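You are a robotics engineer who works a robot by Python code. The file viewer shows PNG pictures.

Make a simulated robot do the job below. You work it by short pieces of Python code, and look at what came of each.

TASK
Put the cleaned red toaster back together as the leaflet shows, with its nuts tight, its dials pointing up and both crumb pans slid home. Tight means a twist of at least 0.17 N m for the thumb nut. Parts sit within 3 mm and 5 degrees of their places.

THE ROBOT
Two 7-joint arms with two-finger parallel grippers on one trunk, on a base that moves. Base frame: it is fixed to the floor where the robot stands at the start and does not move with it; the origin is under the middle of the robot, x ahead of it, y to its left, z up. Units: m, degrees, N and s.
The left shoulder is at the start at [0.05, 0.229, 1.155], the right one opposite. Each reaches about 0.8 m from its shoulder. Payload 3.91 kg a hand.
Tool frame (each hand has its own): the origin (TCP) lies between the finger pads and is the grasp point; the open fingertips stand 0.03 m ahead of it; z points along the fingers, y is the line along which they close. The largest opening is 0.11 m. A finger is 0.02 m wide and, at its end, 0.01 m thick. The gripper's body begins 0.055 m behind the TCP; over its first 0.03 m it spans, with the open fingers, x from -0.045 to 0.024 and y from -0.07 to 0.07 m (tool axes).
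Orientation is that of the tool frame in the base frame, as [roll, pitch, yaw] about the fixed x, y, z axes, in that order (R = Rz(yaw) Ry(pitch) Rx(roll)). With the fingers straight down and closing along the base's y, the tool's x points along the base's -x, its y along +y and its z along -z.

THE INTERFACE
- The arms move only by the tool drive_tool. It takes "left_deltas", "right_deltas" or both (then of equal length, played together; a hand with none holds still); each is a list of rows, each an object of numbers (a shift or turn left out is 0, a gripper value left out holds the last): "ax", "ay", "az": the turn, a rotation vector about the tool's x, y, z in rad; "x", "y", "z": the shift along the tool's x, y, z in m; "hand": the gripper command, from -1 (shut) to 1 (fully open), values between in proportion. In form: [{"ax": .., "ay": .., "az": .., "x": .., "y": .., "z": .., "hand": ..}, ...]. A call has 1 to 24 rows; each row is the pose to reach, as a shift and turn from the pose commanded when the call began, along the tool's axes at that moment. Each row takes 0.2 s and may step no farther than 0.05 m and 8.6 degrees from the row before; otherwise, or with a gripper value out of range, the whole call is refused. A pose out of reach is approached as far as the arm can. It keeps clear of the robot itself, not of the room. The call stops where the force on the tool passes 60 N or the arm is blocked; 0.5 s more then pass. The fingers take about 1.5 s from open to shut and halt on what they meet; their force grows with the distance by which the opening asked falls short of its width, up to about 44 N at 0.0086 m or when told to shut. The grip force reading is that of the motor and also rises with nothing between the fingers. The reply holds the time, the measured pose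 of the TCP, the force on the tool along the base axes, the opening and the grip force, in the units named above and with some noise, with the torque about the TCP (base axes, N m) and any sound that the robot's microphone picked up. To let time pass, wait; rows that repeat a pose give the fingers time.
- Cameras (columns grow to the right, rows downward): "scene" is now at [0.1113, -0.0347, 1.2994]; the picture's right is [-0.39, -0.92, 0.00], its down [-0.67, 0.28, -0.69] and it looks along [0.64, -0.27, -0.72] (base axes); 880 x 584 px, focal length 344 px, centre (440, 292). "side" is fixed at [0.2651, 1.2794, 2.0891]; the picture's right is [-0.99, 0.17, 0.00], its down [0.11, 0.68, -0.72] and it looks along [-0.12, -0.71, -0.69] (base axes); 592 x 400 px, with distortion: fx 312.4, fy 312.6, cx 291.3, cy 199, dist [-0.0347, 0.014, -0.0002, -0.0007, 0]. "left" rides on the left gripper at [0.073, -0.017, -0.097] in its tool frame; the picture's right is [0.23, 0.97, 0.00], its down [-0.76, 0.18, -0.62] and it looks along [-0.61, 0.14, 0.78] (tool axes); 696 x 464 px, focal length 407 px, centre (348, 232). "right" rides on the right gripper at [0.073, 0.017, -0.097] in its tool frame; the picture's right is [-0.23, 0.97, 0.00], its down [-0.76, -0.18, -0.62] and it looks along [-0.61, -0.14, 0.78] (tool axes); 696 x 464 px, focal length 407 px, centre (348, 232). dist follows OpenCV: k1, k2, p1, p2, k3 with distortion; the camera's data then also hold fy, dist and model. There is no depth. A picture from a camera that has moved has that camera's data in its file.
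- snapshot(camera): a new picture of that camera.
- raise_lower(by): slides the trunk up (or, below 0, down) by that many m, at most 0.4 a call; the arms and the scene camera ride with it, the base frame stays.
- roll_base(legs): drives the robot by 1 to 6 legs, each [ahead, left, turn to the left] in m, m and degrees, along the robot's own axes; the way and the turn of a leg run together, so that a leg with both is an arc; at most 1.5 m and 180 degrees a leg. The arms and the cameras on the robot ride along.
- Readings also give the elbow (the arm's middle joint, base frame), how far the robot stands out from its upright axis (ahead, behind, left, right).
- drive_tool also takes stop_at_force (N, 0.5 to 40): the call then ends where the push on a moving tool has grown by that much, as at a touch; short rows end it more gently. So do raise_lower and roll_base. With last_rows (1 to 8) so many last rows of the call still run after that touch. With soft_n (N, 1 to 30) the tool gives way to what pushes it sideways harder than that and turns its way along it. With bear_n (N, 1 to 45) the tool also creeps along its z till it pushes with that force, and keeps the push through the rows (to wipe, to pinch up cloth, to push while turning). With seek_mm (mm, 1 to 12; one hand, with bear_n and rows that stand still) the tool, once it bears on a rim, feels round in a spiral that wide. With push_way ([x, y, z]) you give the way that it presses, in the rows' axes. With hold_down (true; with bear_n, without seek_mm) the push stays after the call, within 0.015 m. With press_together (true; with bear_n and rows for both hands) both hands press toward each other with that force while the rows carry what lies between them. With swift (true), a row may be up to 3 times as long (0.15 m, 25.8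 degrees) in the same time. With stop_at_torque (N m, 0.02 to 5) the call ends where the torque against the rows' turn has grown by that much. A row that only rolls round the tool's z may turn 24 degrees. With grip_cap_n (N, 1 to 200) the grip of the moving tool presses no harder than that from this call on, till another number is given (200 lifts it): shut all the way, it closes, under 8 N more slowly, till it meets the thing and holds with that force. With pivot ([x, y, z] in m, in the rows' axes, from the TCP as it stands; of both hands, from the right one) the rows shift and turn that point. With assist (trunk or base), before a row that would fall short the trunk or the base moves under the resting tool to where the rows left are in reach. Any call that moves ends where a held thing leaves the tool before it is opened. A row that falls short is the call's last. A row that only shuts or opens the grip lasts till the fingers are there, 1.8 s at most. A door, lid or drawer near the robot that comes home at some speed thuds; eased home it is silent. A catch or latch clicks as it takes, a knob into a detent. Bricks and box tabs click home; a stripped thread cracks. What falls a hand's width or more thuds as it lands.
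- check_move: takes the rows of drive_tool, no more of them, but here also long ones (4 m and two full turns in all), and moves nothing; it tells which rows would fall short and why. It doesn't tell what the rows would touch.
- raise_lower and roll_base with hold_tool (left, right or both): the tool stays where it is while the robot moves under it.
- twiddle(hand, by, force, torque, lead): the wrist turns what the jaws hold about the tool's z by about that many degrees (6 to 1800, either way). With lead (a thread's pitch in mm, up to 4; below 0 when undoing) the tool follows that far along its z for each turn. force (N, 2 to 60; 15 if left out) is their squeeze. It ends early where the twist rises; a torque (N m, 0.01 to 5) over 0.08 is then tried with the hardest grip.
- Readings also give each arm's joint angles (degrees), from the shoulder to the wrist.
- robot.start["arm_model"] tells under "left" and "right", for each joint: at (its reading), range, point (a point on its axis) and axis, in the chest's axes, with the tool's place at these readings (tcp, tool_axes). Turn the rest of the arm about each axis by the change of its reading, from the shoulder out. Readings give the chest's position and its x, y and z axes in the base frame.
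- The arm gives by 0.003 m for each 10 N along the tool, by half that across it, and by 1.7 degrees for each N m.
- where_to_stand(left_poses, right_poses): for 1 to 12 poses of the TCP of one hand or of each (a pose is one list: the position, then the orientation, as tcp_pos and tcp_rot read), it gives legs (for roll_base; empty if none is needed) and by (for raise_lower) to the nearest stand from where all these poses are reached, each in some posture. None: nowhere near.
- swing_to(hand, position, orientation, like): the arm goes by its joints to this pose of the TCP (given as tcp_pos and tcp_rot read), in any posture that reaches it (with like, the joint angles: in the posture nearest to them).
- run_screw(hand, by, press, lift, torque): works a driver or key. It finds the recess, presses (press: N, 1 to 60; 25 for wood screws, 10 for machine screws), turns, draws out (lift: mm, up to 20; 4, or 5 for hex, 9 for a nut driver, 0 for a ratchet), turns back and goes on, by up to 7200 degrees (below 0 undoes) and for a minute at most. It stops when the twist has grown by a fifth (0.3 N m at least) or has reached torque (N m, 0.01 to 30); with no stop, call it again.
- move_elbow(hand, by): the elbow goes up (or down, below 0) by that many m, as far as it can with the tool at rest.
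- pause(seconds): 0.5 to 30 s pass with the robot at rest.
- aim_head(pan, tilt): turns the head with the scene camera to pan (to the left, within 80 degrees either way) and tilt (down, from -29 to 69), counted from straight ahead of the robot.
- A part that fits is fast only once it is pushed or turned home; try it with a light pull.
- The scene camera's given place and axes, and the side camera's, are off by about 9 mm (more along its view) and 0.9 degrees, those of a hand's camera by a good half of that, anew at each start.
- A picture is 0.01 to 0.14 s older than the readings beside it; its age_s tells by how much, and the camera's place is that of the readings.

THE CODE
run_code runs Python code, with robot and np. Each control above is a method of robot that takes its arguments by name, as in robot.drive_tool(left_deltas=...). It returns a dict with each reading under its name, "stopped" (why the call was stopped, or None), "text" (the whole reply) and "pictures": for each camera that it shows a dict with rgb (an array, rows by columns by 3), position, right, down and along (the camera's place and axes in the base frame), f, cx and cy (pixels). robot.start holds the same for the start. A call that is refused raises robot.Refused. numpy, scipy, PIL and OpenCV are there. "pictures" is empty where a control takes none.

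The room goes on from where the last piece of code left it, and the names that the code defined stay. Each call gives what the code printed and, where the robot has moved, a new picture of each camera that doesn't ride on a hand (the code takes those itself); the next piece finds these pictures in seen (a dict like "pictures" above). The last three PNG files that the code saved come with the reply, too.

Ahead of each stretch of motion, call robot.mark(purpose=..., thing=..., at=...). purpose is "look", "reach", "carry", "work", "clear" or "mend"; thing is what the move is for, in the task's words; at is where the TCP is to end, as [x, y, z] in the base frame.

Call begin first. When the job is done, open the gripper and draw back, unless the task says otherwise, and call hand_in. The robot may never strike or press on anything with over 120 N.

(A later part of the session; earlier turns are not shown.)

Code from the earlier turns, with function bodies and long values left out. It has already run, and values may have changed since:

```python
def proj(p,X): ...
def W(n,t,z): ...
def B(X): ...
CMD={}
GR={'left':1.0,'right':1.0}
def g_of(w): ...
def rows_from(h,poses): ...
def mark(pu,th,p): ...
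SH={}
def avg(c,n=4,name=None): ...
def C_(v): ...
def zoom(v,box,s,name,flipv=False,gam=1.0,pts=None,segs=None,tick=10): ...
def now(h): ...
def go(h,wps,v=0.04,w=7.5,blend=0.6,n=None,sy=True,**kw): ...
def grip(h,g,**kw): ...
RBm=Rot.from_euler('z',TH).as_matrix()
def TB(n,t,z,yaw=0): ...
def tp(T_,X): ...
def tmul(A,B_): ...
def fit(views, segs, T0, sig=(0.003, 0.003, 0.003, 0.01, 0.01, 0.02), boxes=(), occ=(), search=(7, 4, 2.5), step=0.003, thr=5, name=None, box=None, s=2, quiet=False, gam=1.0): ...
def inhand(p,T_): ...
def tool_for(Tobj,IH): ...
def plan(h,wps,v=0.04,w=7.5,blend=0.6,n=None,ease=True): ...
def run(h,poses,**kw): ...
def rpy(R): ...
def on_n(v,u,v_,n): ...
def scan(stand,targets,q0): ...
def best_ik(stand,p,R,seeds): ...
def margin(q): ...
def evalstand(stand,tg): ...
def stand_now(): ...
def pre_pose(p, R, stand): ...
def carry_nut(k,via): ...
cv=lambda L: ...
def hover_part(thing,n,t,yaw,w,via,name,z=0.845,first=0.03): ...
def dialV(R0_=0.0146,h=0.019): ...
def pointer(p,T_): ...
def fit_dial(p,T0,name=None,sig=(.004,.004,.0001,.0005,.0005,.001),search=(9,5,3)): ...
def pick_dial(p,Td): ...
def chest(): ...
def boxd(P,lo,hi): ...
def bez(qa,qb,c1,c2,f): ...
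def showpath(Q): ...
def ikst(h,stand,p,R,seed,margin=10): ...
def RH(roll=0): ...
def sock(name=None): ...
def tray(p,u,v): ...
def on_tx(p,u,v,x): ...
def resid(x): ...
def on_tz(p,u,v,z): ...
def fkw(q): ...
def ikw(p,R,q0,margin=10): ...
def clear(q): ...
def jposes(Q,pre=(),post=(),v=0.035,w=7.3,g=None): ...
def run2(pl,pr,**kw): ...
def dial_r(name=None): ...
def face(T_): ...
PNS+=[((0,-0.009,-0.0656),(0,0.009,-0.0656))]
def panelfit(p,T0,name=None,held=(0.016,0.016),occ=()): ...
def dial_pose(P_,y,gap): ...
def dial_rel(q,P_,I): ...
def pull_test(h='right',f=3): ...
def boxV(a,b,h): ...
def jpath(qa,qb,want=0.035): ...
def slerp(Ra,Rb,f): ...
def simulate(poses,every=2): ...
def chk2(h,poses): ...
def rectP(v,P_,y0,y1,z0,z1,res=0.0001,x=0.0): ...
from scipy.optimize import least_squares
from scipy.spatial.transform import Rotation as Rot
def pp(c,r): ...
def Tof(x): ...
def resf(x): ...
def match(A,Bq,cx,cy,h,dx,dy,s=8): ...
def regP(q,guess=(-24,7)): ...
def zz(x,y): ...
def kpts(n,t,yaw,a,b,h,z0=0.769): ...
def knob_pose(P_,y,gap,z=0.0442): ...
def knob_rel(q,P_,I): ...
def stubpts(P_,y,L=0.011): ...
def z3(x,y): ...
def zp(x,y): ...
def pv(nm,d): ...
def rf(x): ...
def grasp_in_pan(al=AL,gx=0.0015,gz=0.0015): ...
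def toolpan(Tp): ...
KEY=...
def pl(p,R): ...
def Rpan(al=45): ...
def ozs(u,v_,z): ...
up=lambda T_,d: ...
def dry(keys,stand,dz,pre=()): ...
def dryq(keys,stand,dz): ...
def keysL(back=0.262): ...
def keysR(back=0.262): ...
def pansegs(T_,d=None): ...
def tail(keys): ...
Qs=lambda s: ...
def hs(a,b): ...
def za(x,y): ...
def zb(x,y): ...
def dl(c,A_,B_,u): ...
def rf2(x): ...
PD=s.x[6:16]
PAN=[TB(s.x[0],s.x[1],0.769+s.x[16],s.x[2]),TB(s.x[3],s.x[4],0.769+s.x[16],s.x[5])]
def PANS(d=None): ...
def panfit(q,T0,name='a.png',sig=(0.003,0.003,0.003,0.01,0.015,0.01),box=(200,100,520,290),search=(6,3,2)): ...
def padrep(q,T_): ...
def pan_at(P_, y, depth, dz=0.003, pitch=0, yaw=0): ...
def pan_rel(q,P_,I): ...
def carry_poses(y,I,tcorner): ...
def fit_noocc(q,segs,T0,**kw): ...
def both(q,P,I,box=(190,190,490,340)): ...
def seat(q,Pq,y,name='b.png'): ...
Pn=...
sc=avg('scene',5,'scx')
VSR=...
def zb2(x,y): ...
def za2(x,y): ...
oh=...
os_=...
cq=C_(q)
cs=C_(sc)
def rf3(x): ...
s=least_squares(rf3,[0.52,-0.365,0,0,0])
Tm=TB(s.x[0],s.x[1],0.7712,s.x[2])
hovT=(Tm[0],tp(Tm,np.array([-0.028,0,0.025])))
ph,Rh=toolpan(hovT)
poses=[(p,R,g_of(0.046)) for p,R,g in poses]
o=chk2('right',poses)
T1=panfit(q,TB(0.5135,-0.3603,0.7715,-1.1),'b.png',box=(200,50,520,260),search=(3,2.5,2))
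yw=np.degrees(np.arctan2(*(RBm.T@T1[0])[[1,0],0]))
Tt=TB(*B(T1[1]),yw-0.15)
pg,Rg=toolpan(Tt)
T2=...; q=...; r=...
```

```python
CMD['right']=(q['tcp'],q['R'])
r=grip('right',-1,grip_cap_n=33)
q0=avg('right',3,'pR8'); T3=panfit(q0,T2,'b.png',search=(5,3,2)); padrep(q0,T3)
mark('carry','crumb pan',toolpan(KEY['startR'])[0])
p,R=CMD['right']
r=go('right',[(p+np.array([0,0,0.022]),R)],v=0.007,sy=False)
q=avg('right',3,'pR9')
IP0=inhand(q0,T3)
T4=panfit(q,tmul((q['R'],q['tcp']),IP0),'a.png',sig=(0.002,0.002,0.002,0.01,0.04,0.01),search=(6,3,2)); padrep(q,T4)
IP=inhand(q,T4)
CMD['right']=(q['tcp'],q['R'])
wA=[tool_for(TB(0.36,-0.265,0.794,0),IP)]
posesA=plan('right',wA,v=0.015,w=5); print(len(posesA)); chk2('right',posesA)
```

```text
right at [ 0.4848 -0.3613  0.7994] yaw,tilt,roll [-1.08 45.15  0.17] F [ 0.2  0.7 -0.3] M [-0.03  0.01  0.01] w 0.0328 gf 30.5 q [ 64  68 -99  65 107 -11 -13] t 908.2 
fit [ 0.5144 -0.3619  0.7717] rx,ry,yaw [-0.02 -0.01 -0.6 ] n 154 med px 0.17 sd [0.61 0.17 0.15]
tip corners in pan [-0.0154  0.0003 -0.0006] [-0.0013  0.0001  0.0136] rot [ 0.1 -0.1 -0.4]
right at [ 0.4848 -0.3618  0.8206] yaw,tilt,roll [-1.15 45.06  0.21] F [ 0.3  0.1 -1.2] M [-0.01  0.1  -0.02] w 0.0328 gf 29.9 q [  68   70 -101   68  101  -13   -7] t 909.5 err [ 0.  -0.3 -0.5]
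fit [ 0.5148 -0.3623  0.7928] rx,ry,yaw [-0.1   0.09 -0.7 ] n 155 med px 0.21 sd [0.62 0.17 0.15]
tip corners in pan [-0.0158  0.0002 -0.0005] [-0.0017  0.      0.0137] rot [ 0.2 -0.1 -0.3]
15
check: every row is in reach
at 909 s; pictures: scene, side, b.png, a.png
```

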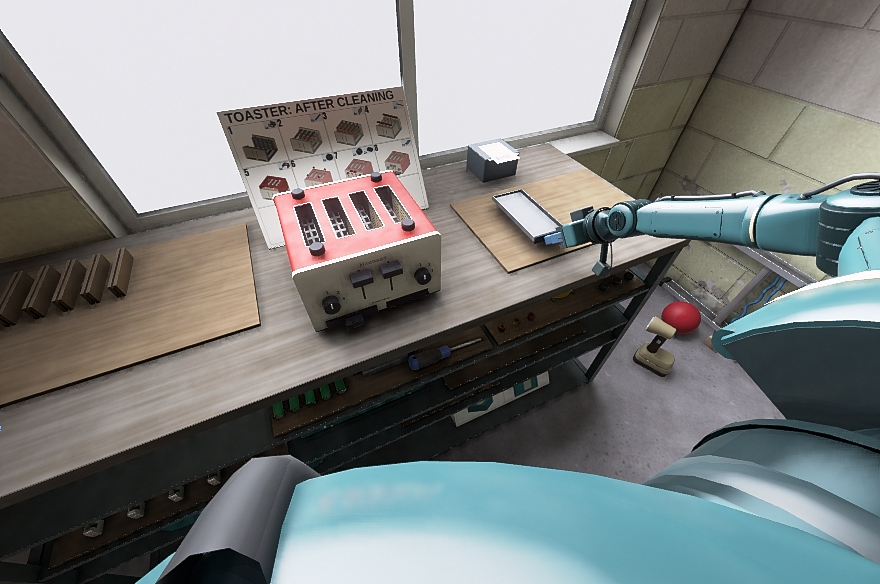

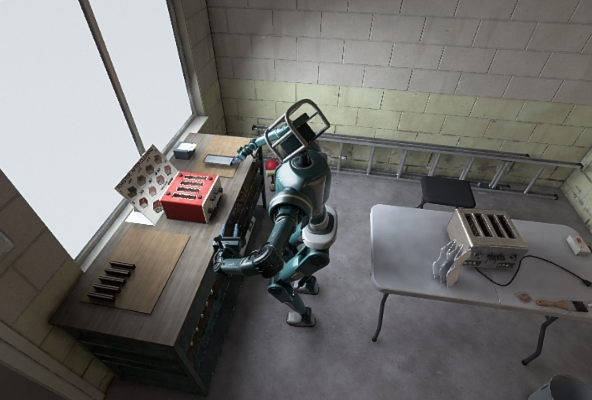

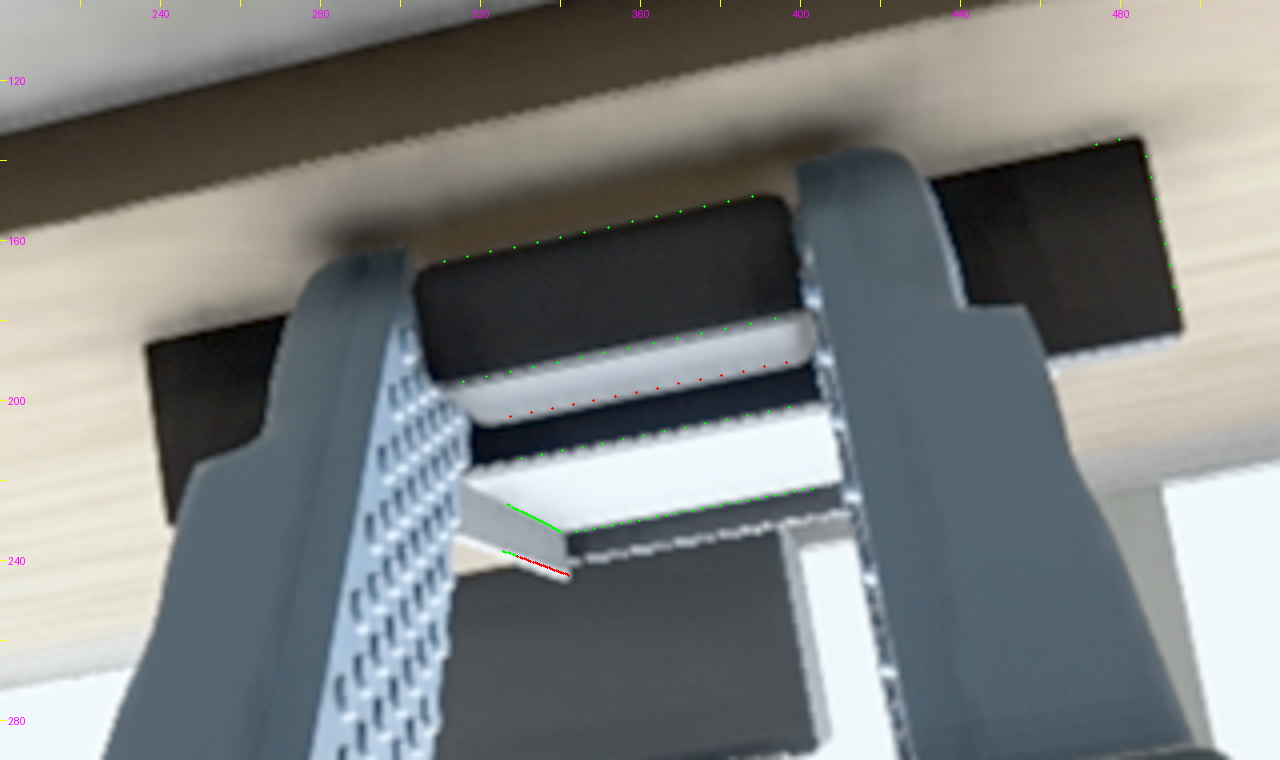

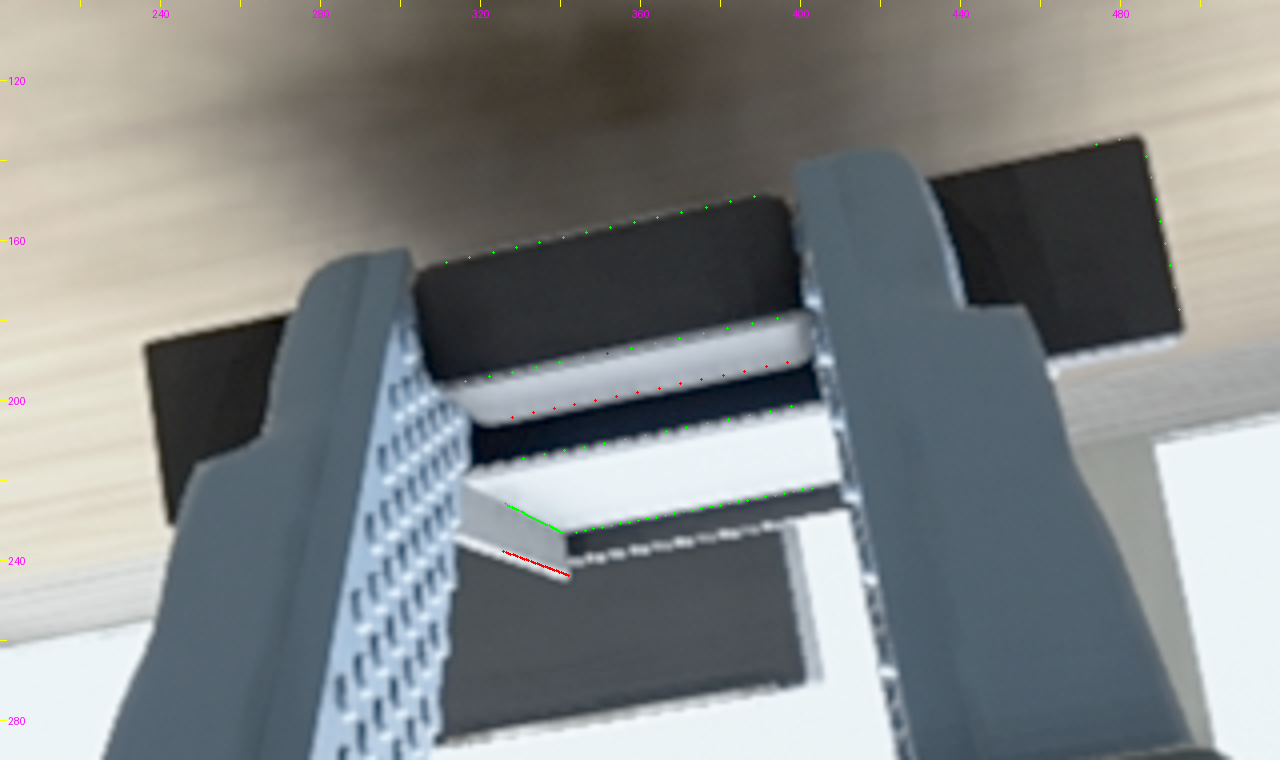

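```python
posesA=plan('right',[tool_for(TB(0.345,-0.185,0.792,0),IP)],v=0.016,w=5); print(len(posesA)); o=chk2('right',posesA)
r=run('right',posesA)
q=avg('right',3,'pR10')
if r['stopped'] is None:
    T5=panfit(q,tmul((q['R'],q['tcp']),IP),'a.png',sig=(0.001,0.001,0.001,0.01,0.03,0.01),search=(5,3,2)); padrep(q,T5)
    CMD['right']=(q['tcp'],q['R'])
    wps=[tool_for(TB(0.254,-0.145,0.788,0),IP),tool_for(pan_at(Pn,-0.058,-0.022,0.005),IP)]
    poses=plan('right',wps,v=0.018,w=5); cl=[]
    for p,R,g in poses:
        T_=tmul((R,p),IP); pts=np.array([B(tp(T_,np.array([x,s_*0.046,0]))) for x in np.linspace(0,0.204,30) for s_ in (-1,1)])
        cl.append(np.hypot(np.maximum(0.485-pts[:,0],0),np.maximum(-0.06-pts[:,1],0)).min())
    print(len(poses),np.round(cl,3)); chk2('right',poses+plan('right',[tool_for(pan_at(Pn,-0.058,0.2,0.001),IP)],v=0.1)[-1:])
```

```text
18
check: every row is in reach
right at [ 0.3135 -0.184   0.8198] yaw,tilt,roll [-1.28 45.15  0.86] F [ 0.3  0.7 -2.1] M [-0.    0.07  0.01] w 0.0328 gf 29.7 q [ 45  87 -91 124  -2 -38  93] t 913.2 err [-1.5  0.9  0. ]
fit [ 0.3428 -0.1843  0.7922] rx,ry,yaw [ 0.49  0.09 -0.08] n 157 med px 0.16 sd [0.52 0.14 0.13]
tip corners in pan [-0.0151  0.0004 -0.0007] [-0.001   0.0002  0.0135] rot [ 0.1 -0.2 -0.6]
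17 [0.075 0.068 0.061 0.054 0.048 0.045 0.036 0.027 0.025 0.024 0.023 0.022 0.021 0.021 0.02  0.019 0.019]
check: every row is in reach
at 913 s; pictures: scene, side, a.png
```

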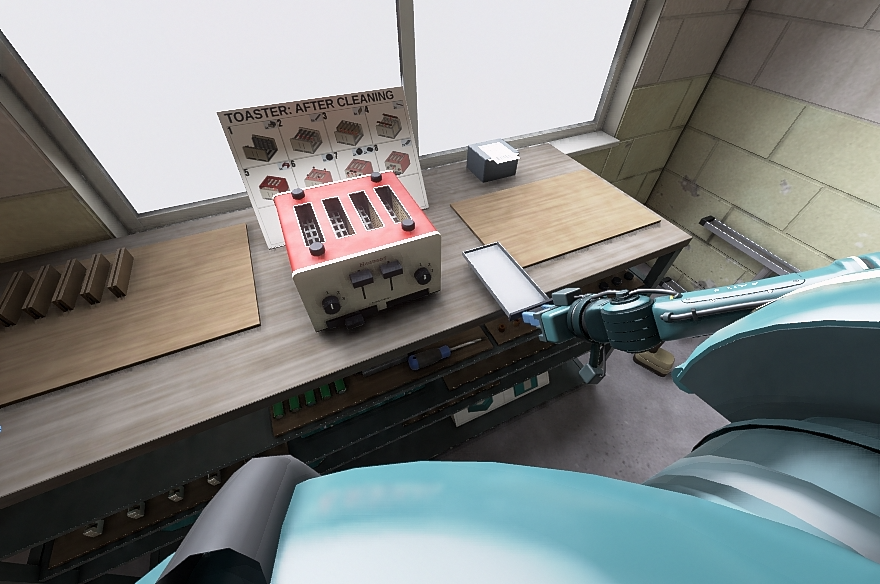

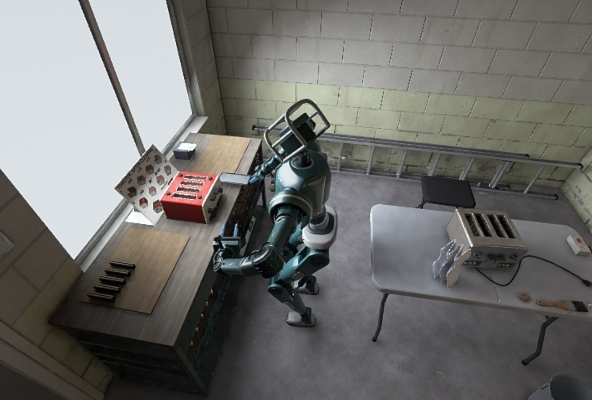

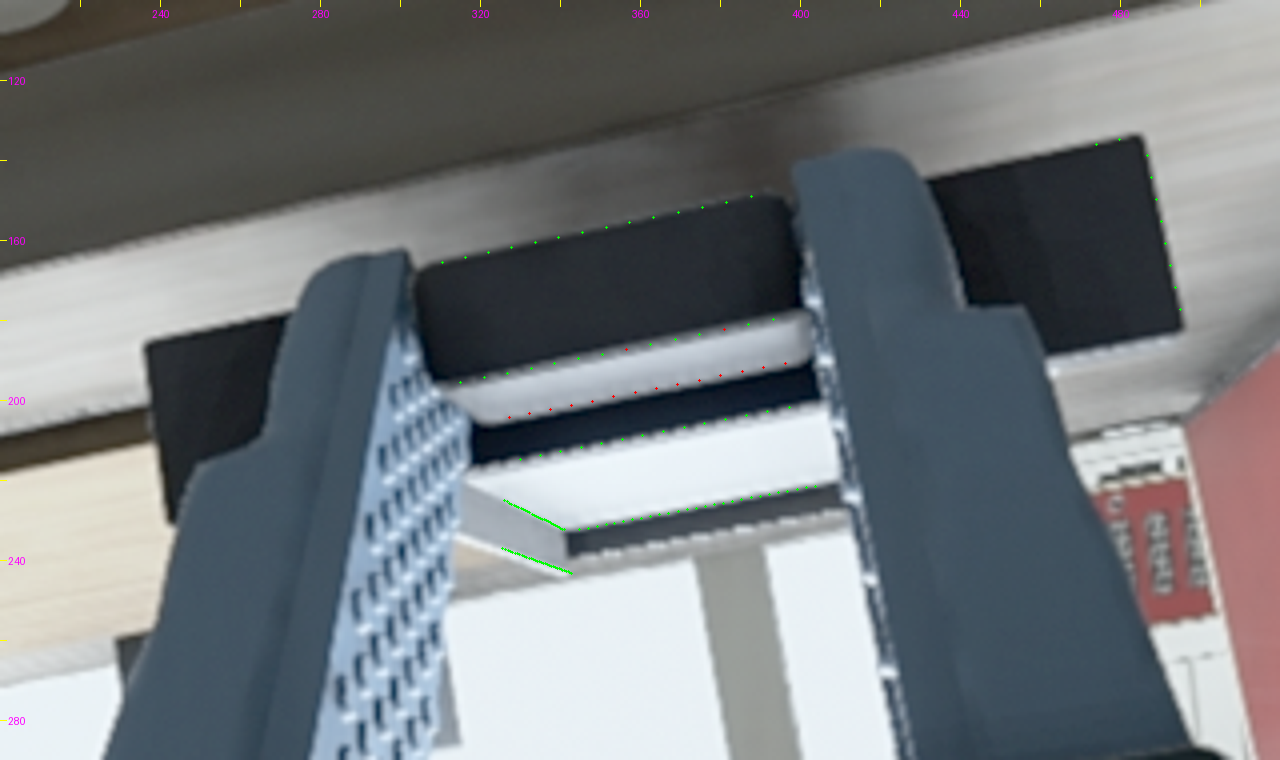

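```python
r=run('right',poses)
q=avg('right',4,'pR11'); sc=avg('scene',5,'scx')
if r['stopped'] is None:
    sg=[(tp(Pn,np.array(a,float)),tp(Pn,np.array(b,float))) for a,b in PNS]
    zoom(q,(260,150,660,350),3.4,'c.png',segs=sg,gam=0.7)
    T5=panfit(q,tmul((q['R'],q['tcp']),IP),'b.png',sig=(0.0005,0.001,0.001,0.005,0.02,0.01),search=(5,3,2)); IP=inhand(q,T5)
    P=fit([q],VSR,Pn,sig=(0.001,0.003,0.003,0.003,0.004,0.006),step=0.0015,search=(5,3,2),thr=3,name='a.png',box=(280,160,640,340),s=3.8)
    L=pan_rel(q,P,IP)
```

```text
right at [0.2335 0.0153 0.8044] yaw,tilt,roll [-0.14 45.22 -0.03] F [-0.3  0.3  0.1] M [0.02 0.09 0.02] w 0.0328 gf 29.7 q [ 36  53 -98 137 -17 -86  97] t 916.8 err [ 2.   0.7 -1.7]
fit [0.2639 0.0151 0.7765] rx,ry,yaw [-0.42  0.07  0.25] n 156 med px 0.14 sd [0.38 0.12 0.1 ]
fit [0.4895 0.0722 0.8376] rx,ry,yaw [-0.66  0.14  0.15] n 89 med px 0.34 sd [0.5  0.31 0.12]
pan far: depth -0.0215 y -0.0554 over floor 0.0035 | plate: x -0.2257 y -0.0558 over floor 0.0033 rot [ 0.24 -0.07  0.1 ]
at 917 s; pictures: scene, side, c.png, b.png, a.png
```

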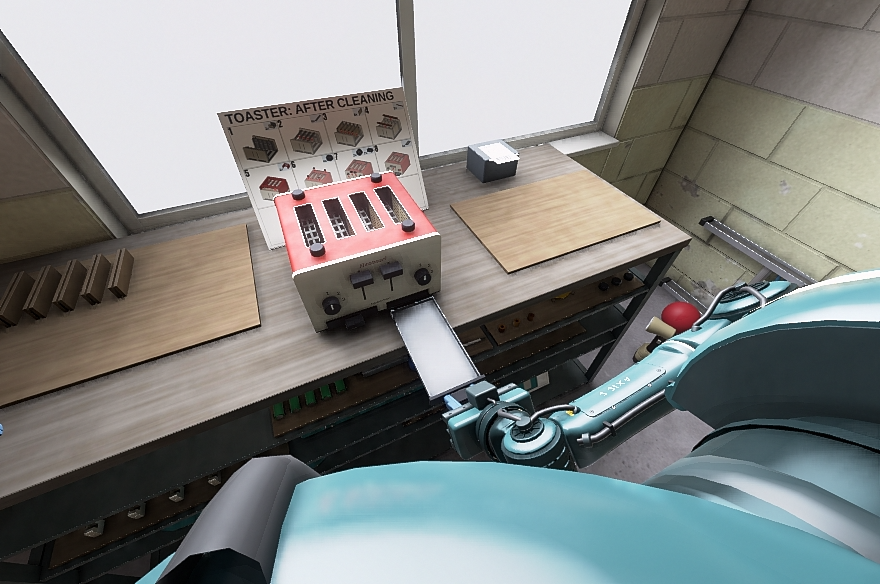

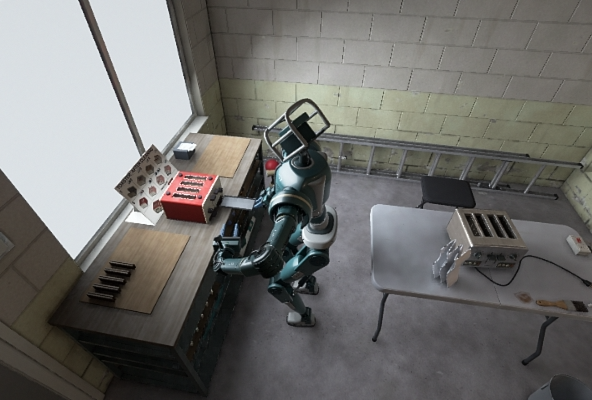

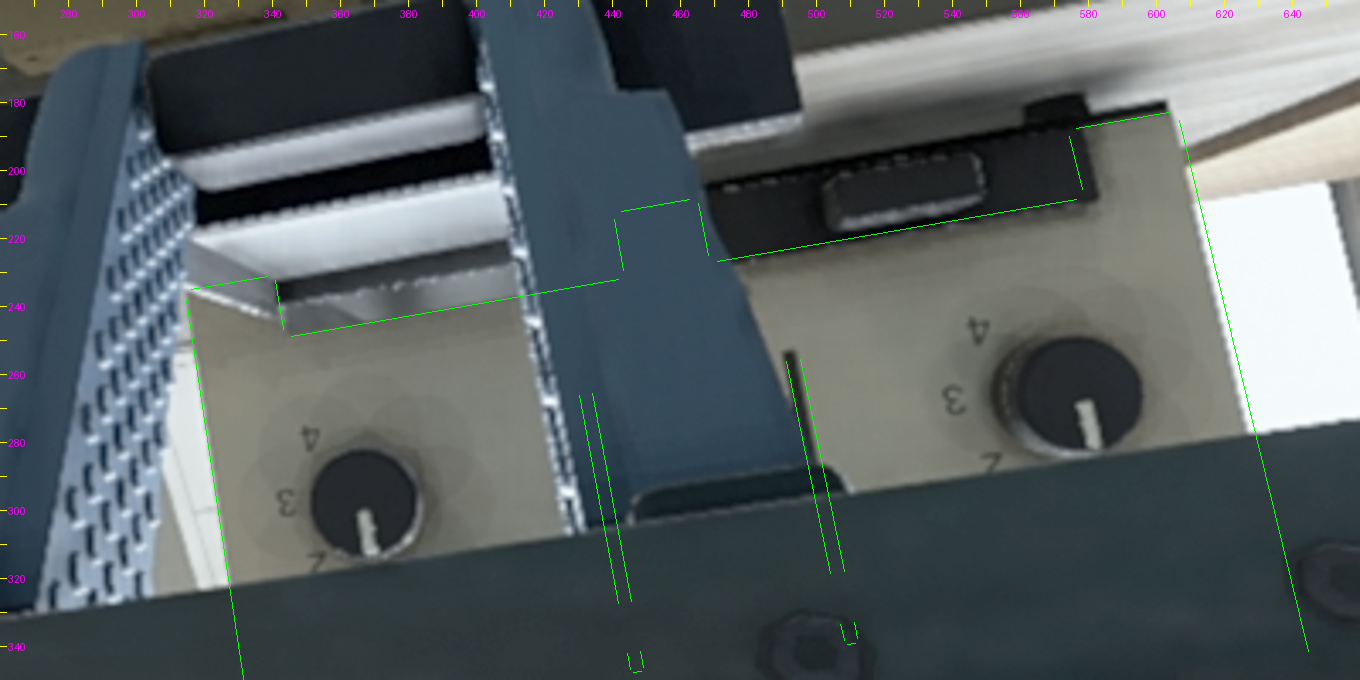

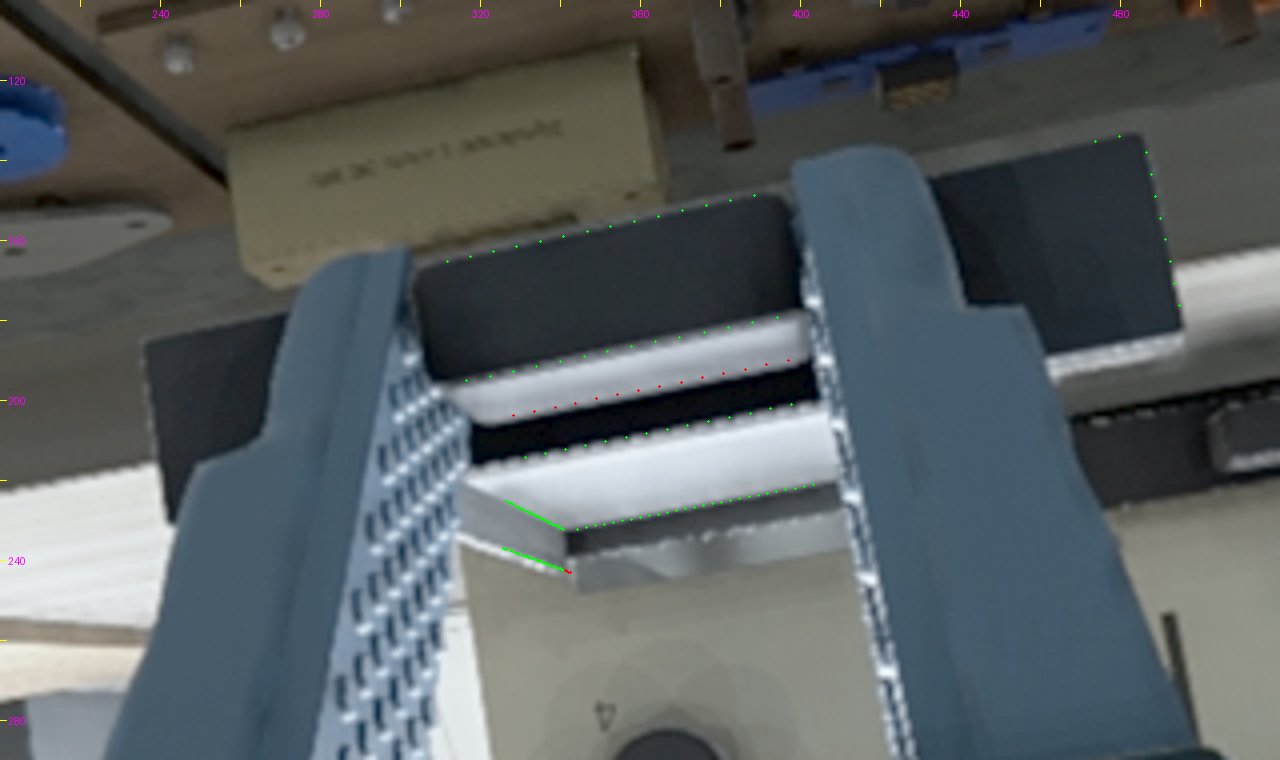

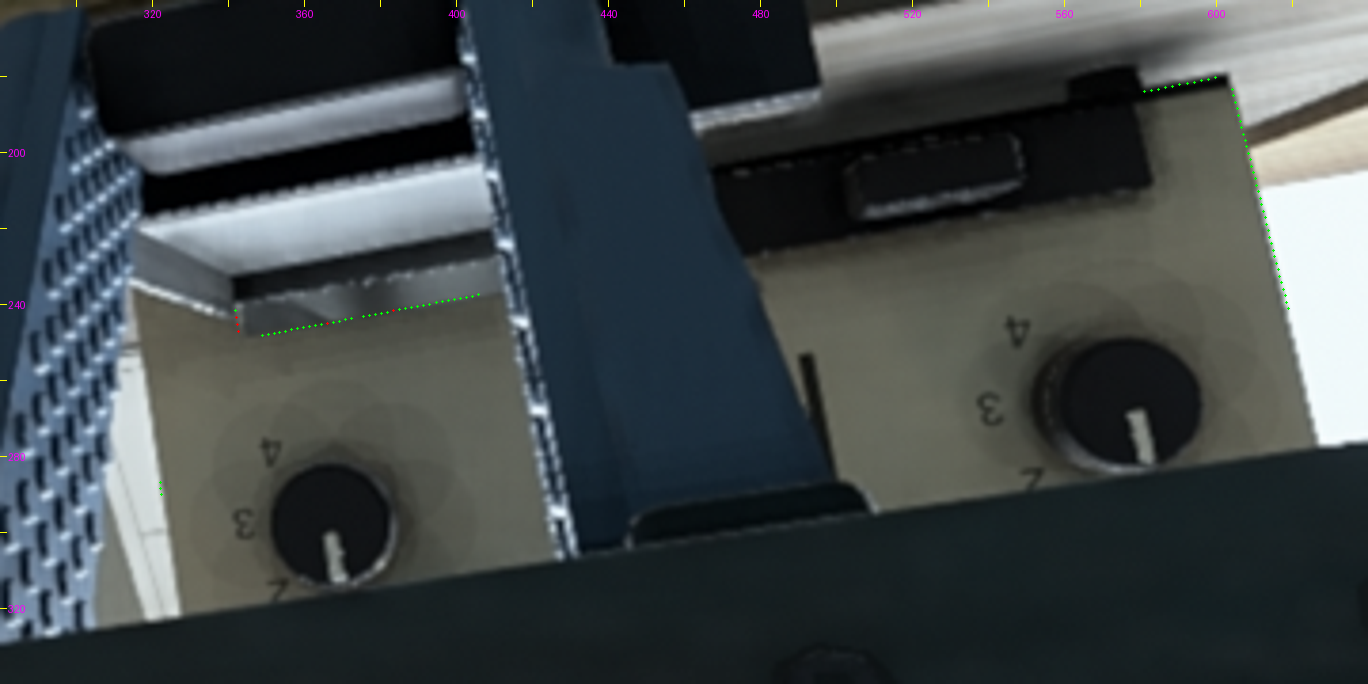

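```python
P=TB(0.4885,0.0724,0.8378,0.05)
pan_rel(q,P,IP)
CMD['right']=(q['tcp'],q['R'])
tg=tool_for(pan_at(P,-0.0582,-0.007,0.0033),IP)
r=go('right',[tg],v=0.005,sy=False,stop_at_force=3)
q=avg('right',5,'pR12')
T5=panfit(q,tmul((q['R'],q['tcp']),IP),'b.png',sig=(0.0005,0.001,0.001,0.005,0.02,0.01),search=(5,3,2)); IP=inhand(q,T5)
P2=fit([q],VSR,P,sig=(0.001,0.003,0.003,0.003,0.004,0.006),step=0.0015,search=(5,3,2),thr=3,name='a.png',box=(280,160,640,340),s=3.8)
L=pan_rel(q,P2,IP)
zoom(q,(320,225,370,260),20,'b.png',gam=0.9); zoom(SH['pL6'],(320,225,370,260),20,'c.png',gam=0.7)
```

```text
pan far: depth -0.0205 y -0.0564 over floor 0.0040 | plate: x -0.2247 y -0.0571 over floor 0.0043 rot [-0.42  0.07  0.2 ]
right at [0.2462 0.0127 0.8043] yaw,tilt,roll [-0.52 45.29  0.49] F [-0.7 -0.1 -1.6] M [ 0.02  0.09 -0.02] w 0.0328 gf 29.8 q [ 37  54 -97 136 -14 -83  97] t 917.8 err [-0.8 -1.3  1. ]
fit [0.2767 0.0127 0.7764] rx,ry,yaw [-0.11  0.03  0.16] n 153 med px 0.15 sd [0.38 0.12 0.1 ]
fit [0.489  0.0721 0.8382] rx,ry,yaw [-0.73  0.2   0.34] n 90 med px 0.31 sd [0.47 0.31 0.11]
pan far: depth -0.0082 y -0.0579 over floor 0.0030 | plate: x -0.2124 y -0.0573 over floor 0.0024 rot [ 0.62 -0.17 -0.18]
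at 918 s; pictures: scene, side, a.png, b.png, c.png
```

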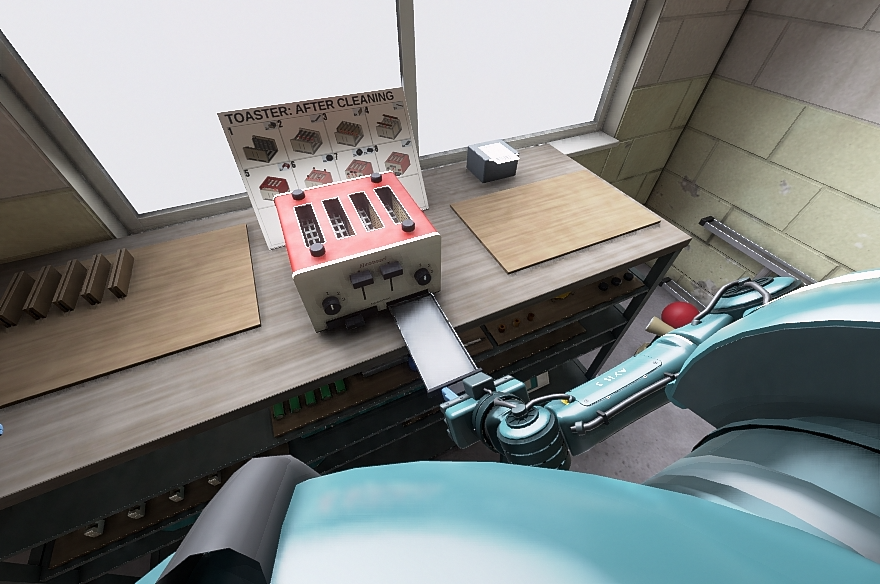

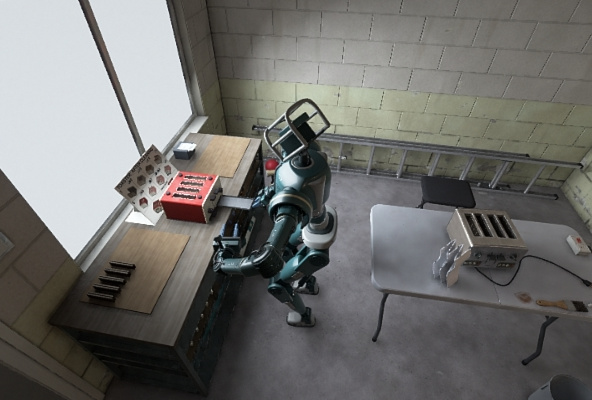

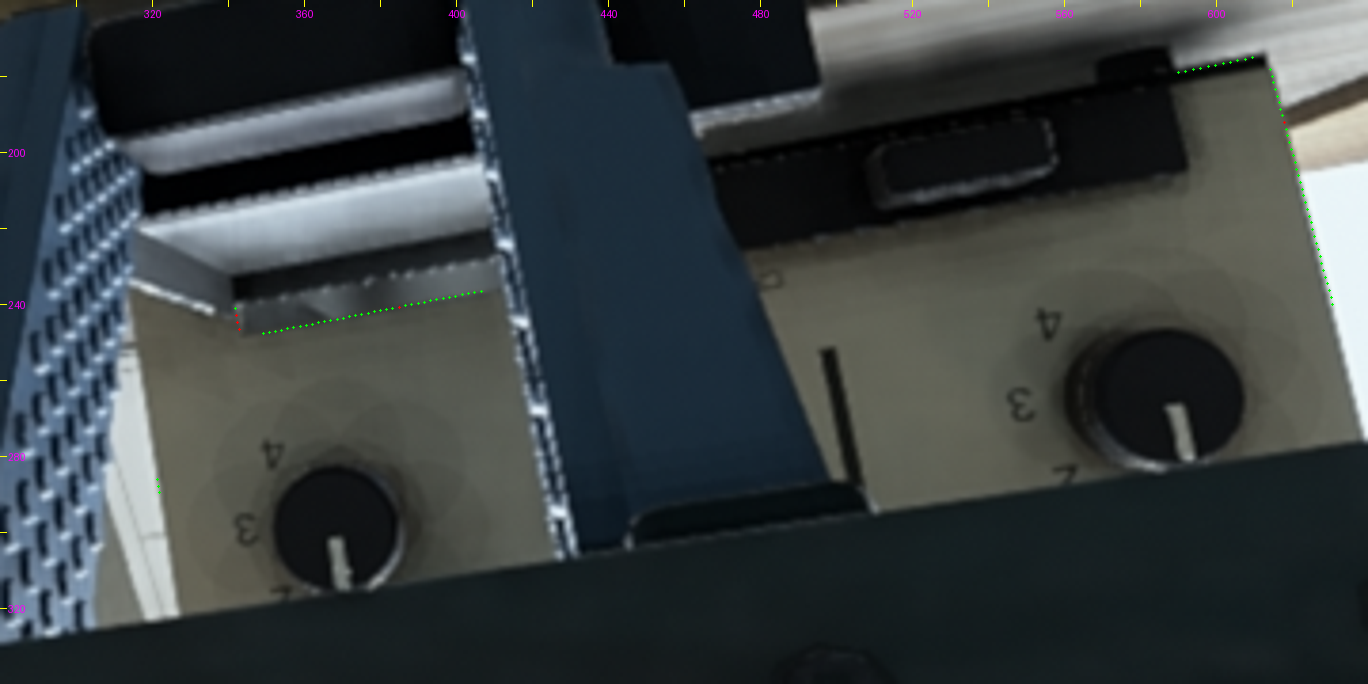

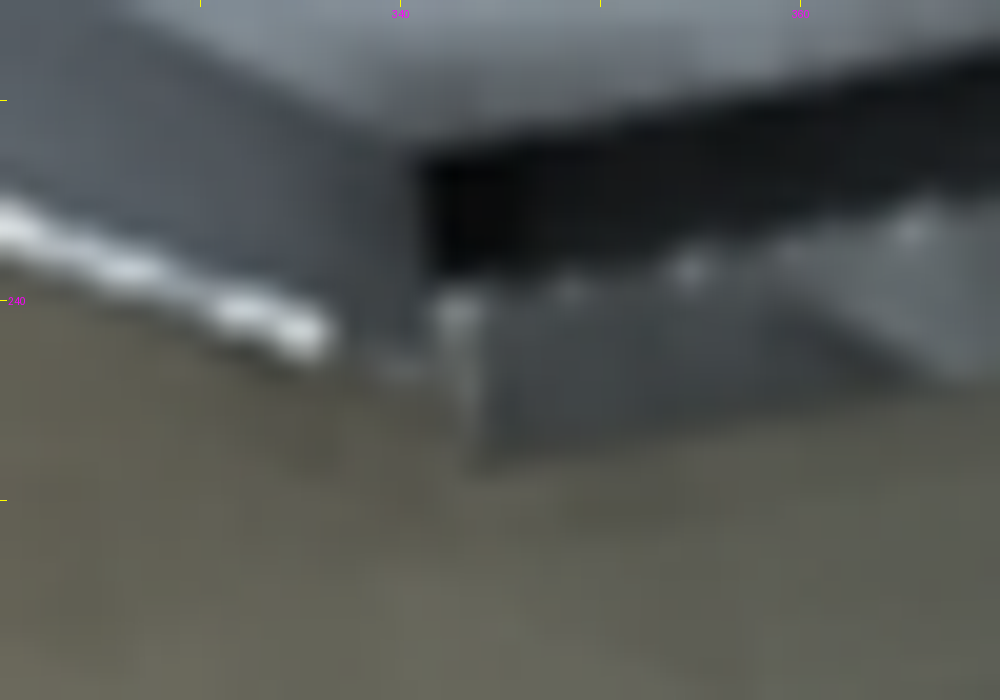

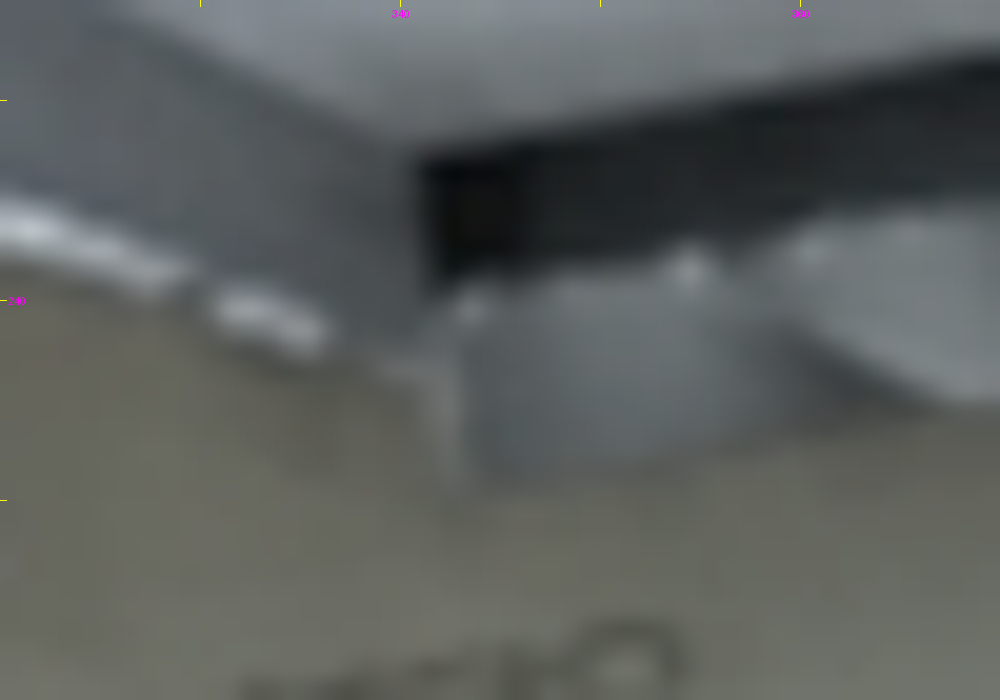

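```python
P=TB(0.4888,0.0716,0.8385,0.05)
L=pan_rel(q,P,IP); f=tp(L,np.array([PD[0],0,0])); y0=f[1]+0.0003
CMD['right']=(q['tcp'],q['R'])
mark('work','crumb pan',tool_for(pan_at(P,-0.058,0.1995,0.0005),IP)[0])
r=go('right',[tool_for(pan_at(P,y0,0.03,0.0028),IP)],v=0.005,sy=False,stop_at_force=3.5)
if r['stopped'] is None:
    r=go('right',[tool_for(pan_at(P,y0,0.188,0.0012),IP)],v=0.005,sy=False,stop_at_force=6)
q=avg('right',4,'pR13')
pan_rel(q,P,IP)
zoom(q,(0,0,696,464),2,'a.png',gam=0.8,segs=[(tp(P,np.array(a,float)),tp(P,np.array(b,float))) for a,b in PNS])
```

```text
pan far: depth -0.0079 y -0.0583 over floor 0.0034 | plate: x -0.2121 y -0.0587 over floor 0.0035 rot [-0.11  0.03  0.11]
right at [0.2836 0.0142 0.8041] yaw,tilt,roll [-0.48 45.09  0.45] F [-0.1  0.4 -1.7] M [0.01 0.1  0.25] w 0.0328 gf 29.7 q [ 41  53 -95 132  -8 -79  95] t 919.8 err [-0.5  0.7  0.5]
right at [0.4412 0.014  0.8023] yaw,tilt,roll [-0.47 45.25  0.46] F [0.7 0.1 0. ] M [-0.01  0.04  0.24] w 0.0328 gf 30.1 q [ 53  44 -87 106  11 -62  84] t 927.8 err [-0.8  0.4  0.3]
pan far: depth 0.1871 y -0.0570 over floor 0.0012 | plate: x -0.0171 y -0.0575 over floor 0.0014 rot [-0.14  0.07  0.13]
at 928 s; pictures: scene, side, a.png
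```

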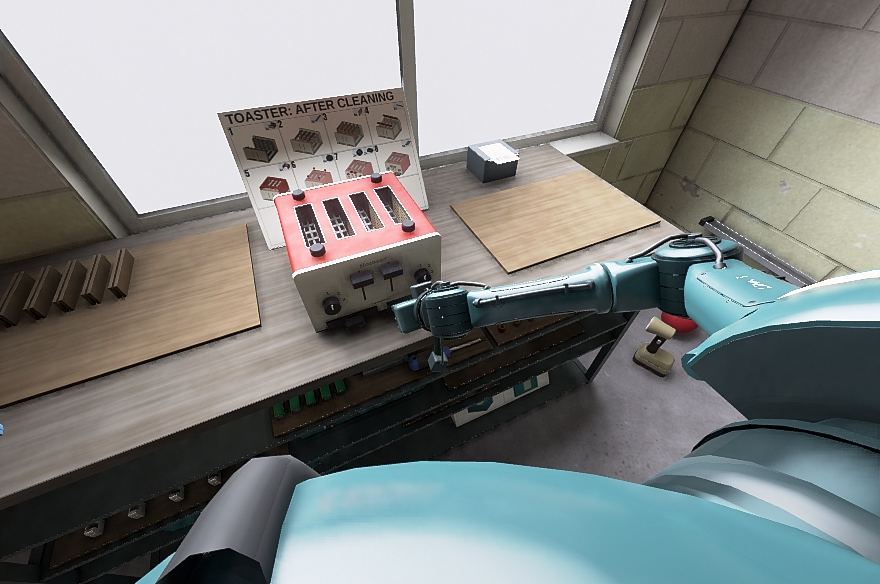

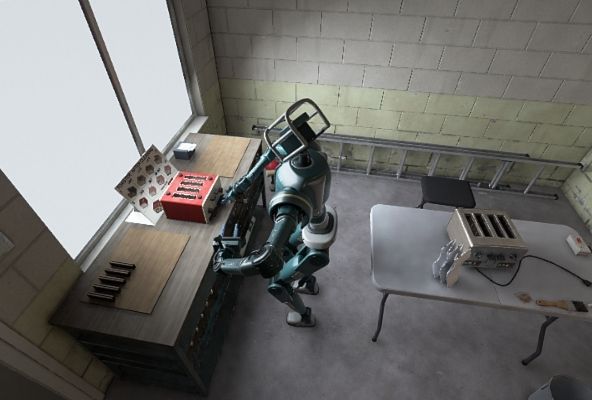

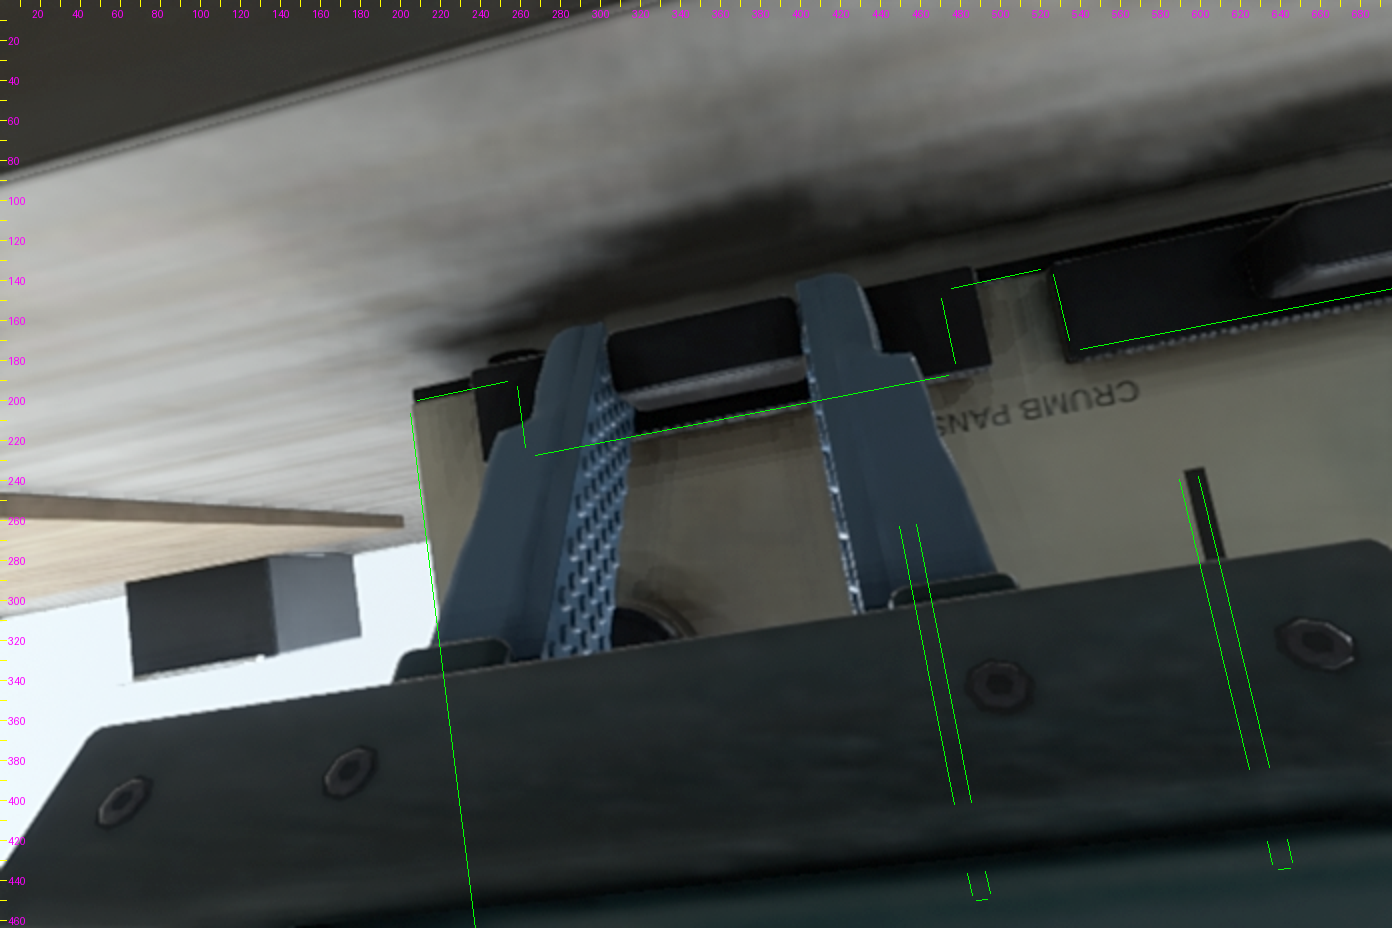

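```python
VS3=[((0,-0.131,-0.063),(0,-0.131,-0.02)),((0,-0.119,-0.0656),(0,-0.13,-0.0656)),((0,-0.002,-0.0656),(0,0.006,-0.0656)),((0,0.0253,-0.018),(0,0.0253,-0.004)),((0,0.0287,-0.018),(0,0.0287,-0.004))]
Pq=fit([q],VS3,P,sig=(0.003,0.003,0.003,0.004,0.004,0.008),step=0.001,search=(6,3,2),name='a.png',gam=0.8)
L=pan_rel(q,Pq,IP)
CMD['right']=(q['tcp'],q['R'])
p,R=CMD['right']; dz=0.0006-(L[1][2]+0.0656); dz=float(np.clip(dz,-0.002,0.0005)); print(dz)
R2=Rot.from_euler('z',0.35,degrees=True).as_matrix()@R
r=go('right',[(p+W(0.006,0,dz),R2),(p+W(0.018,0,dz),R2)],v=0.0025,sy=False,stop_at_force=7)
q=avg('right',4,'pR14')
Pq=fit([q],VS3,Pq,sig=(0.003,0.003,0.003,0.004,0.004,0.008),step=0.001,search=(6,3,2),name='a.png',gam=0.8)
L=pan_rel(q,Pq,IP)
```

```text
fit [0.4881 0.0725 0.8389] rx,ry,yaw [-0.06 -0.    0.15] n 29 med px 0.15 sd [0.56 0.33 0.19]
pan far: depth 0.1877 y -0.0582 over floor 0.0007 | plate: x -0.0165 y -0.0583 over floor 0.0009 rot [-0.07  0.07  0.04]
-0.0003472182350801634
right at [0.4498 0.0131 0.8015] yaw,tilt,roll [-0.19 45.45  0.17] F [0.3 0.4 2. ] M [-0.03 -0.04  0.31] w 0.0328 gf 29.0 q [ 53  43 -87 104  11 -62  83] t 929.4 err [-9.4 -0.9 -0.4]
  > stopped in row 6 (right hand): the force on the tool changed by as much as was asked; the commanded pose now lies on the row's line, as far along as the tool got
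fit [0.4886 0.0719 0.8386] rx,ry,yaw [-0.06 -0.    0.17] n 40 med px 0.16 sd [0.54 0.34 0.18]
pan far: depth 0.1959 y -0.0584 over floor 0.0011 | plate: x -0.0083 y -0.0587 over floor 0.0007 rot [-0.28 -0.12  0.09]
at 929 s; pictures: scene, side, a.png
```

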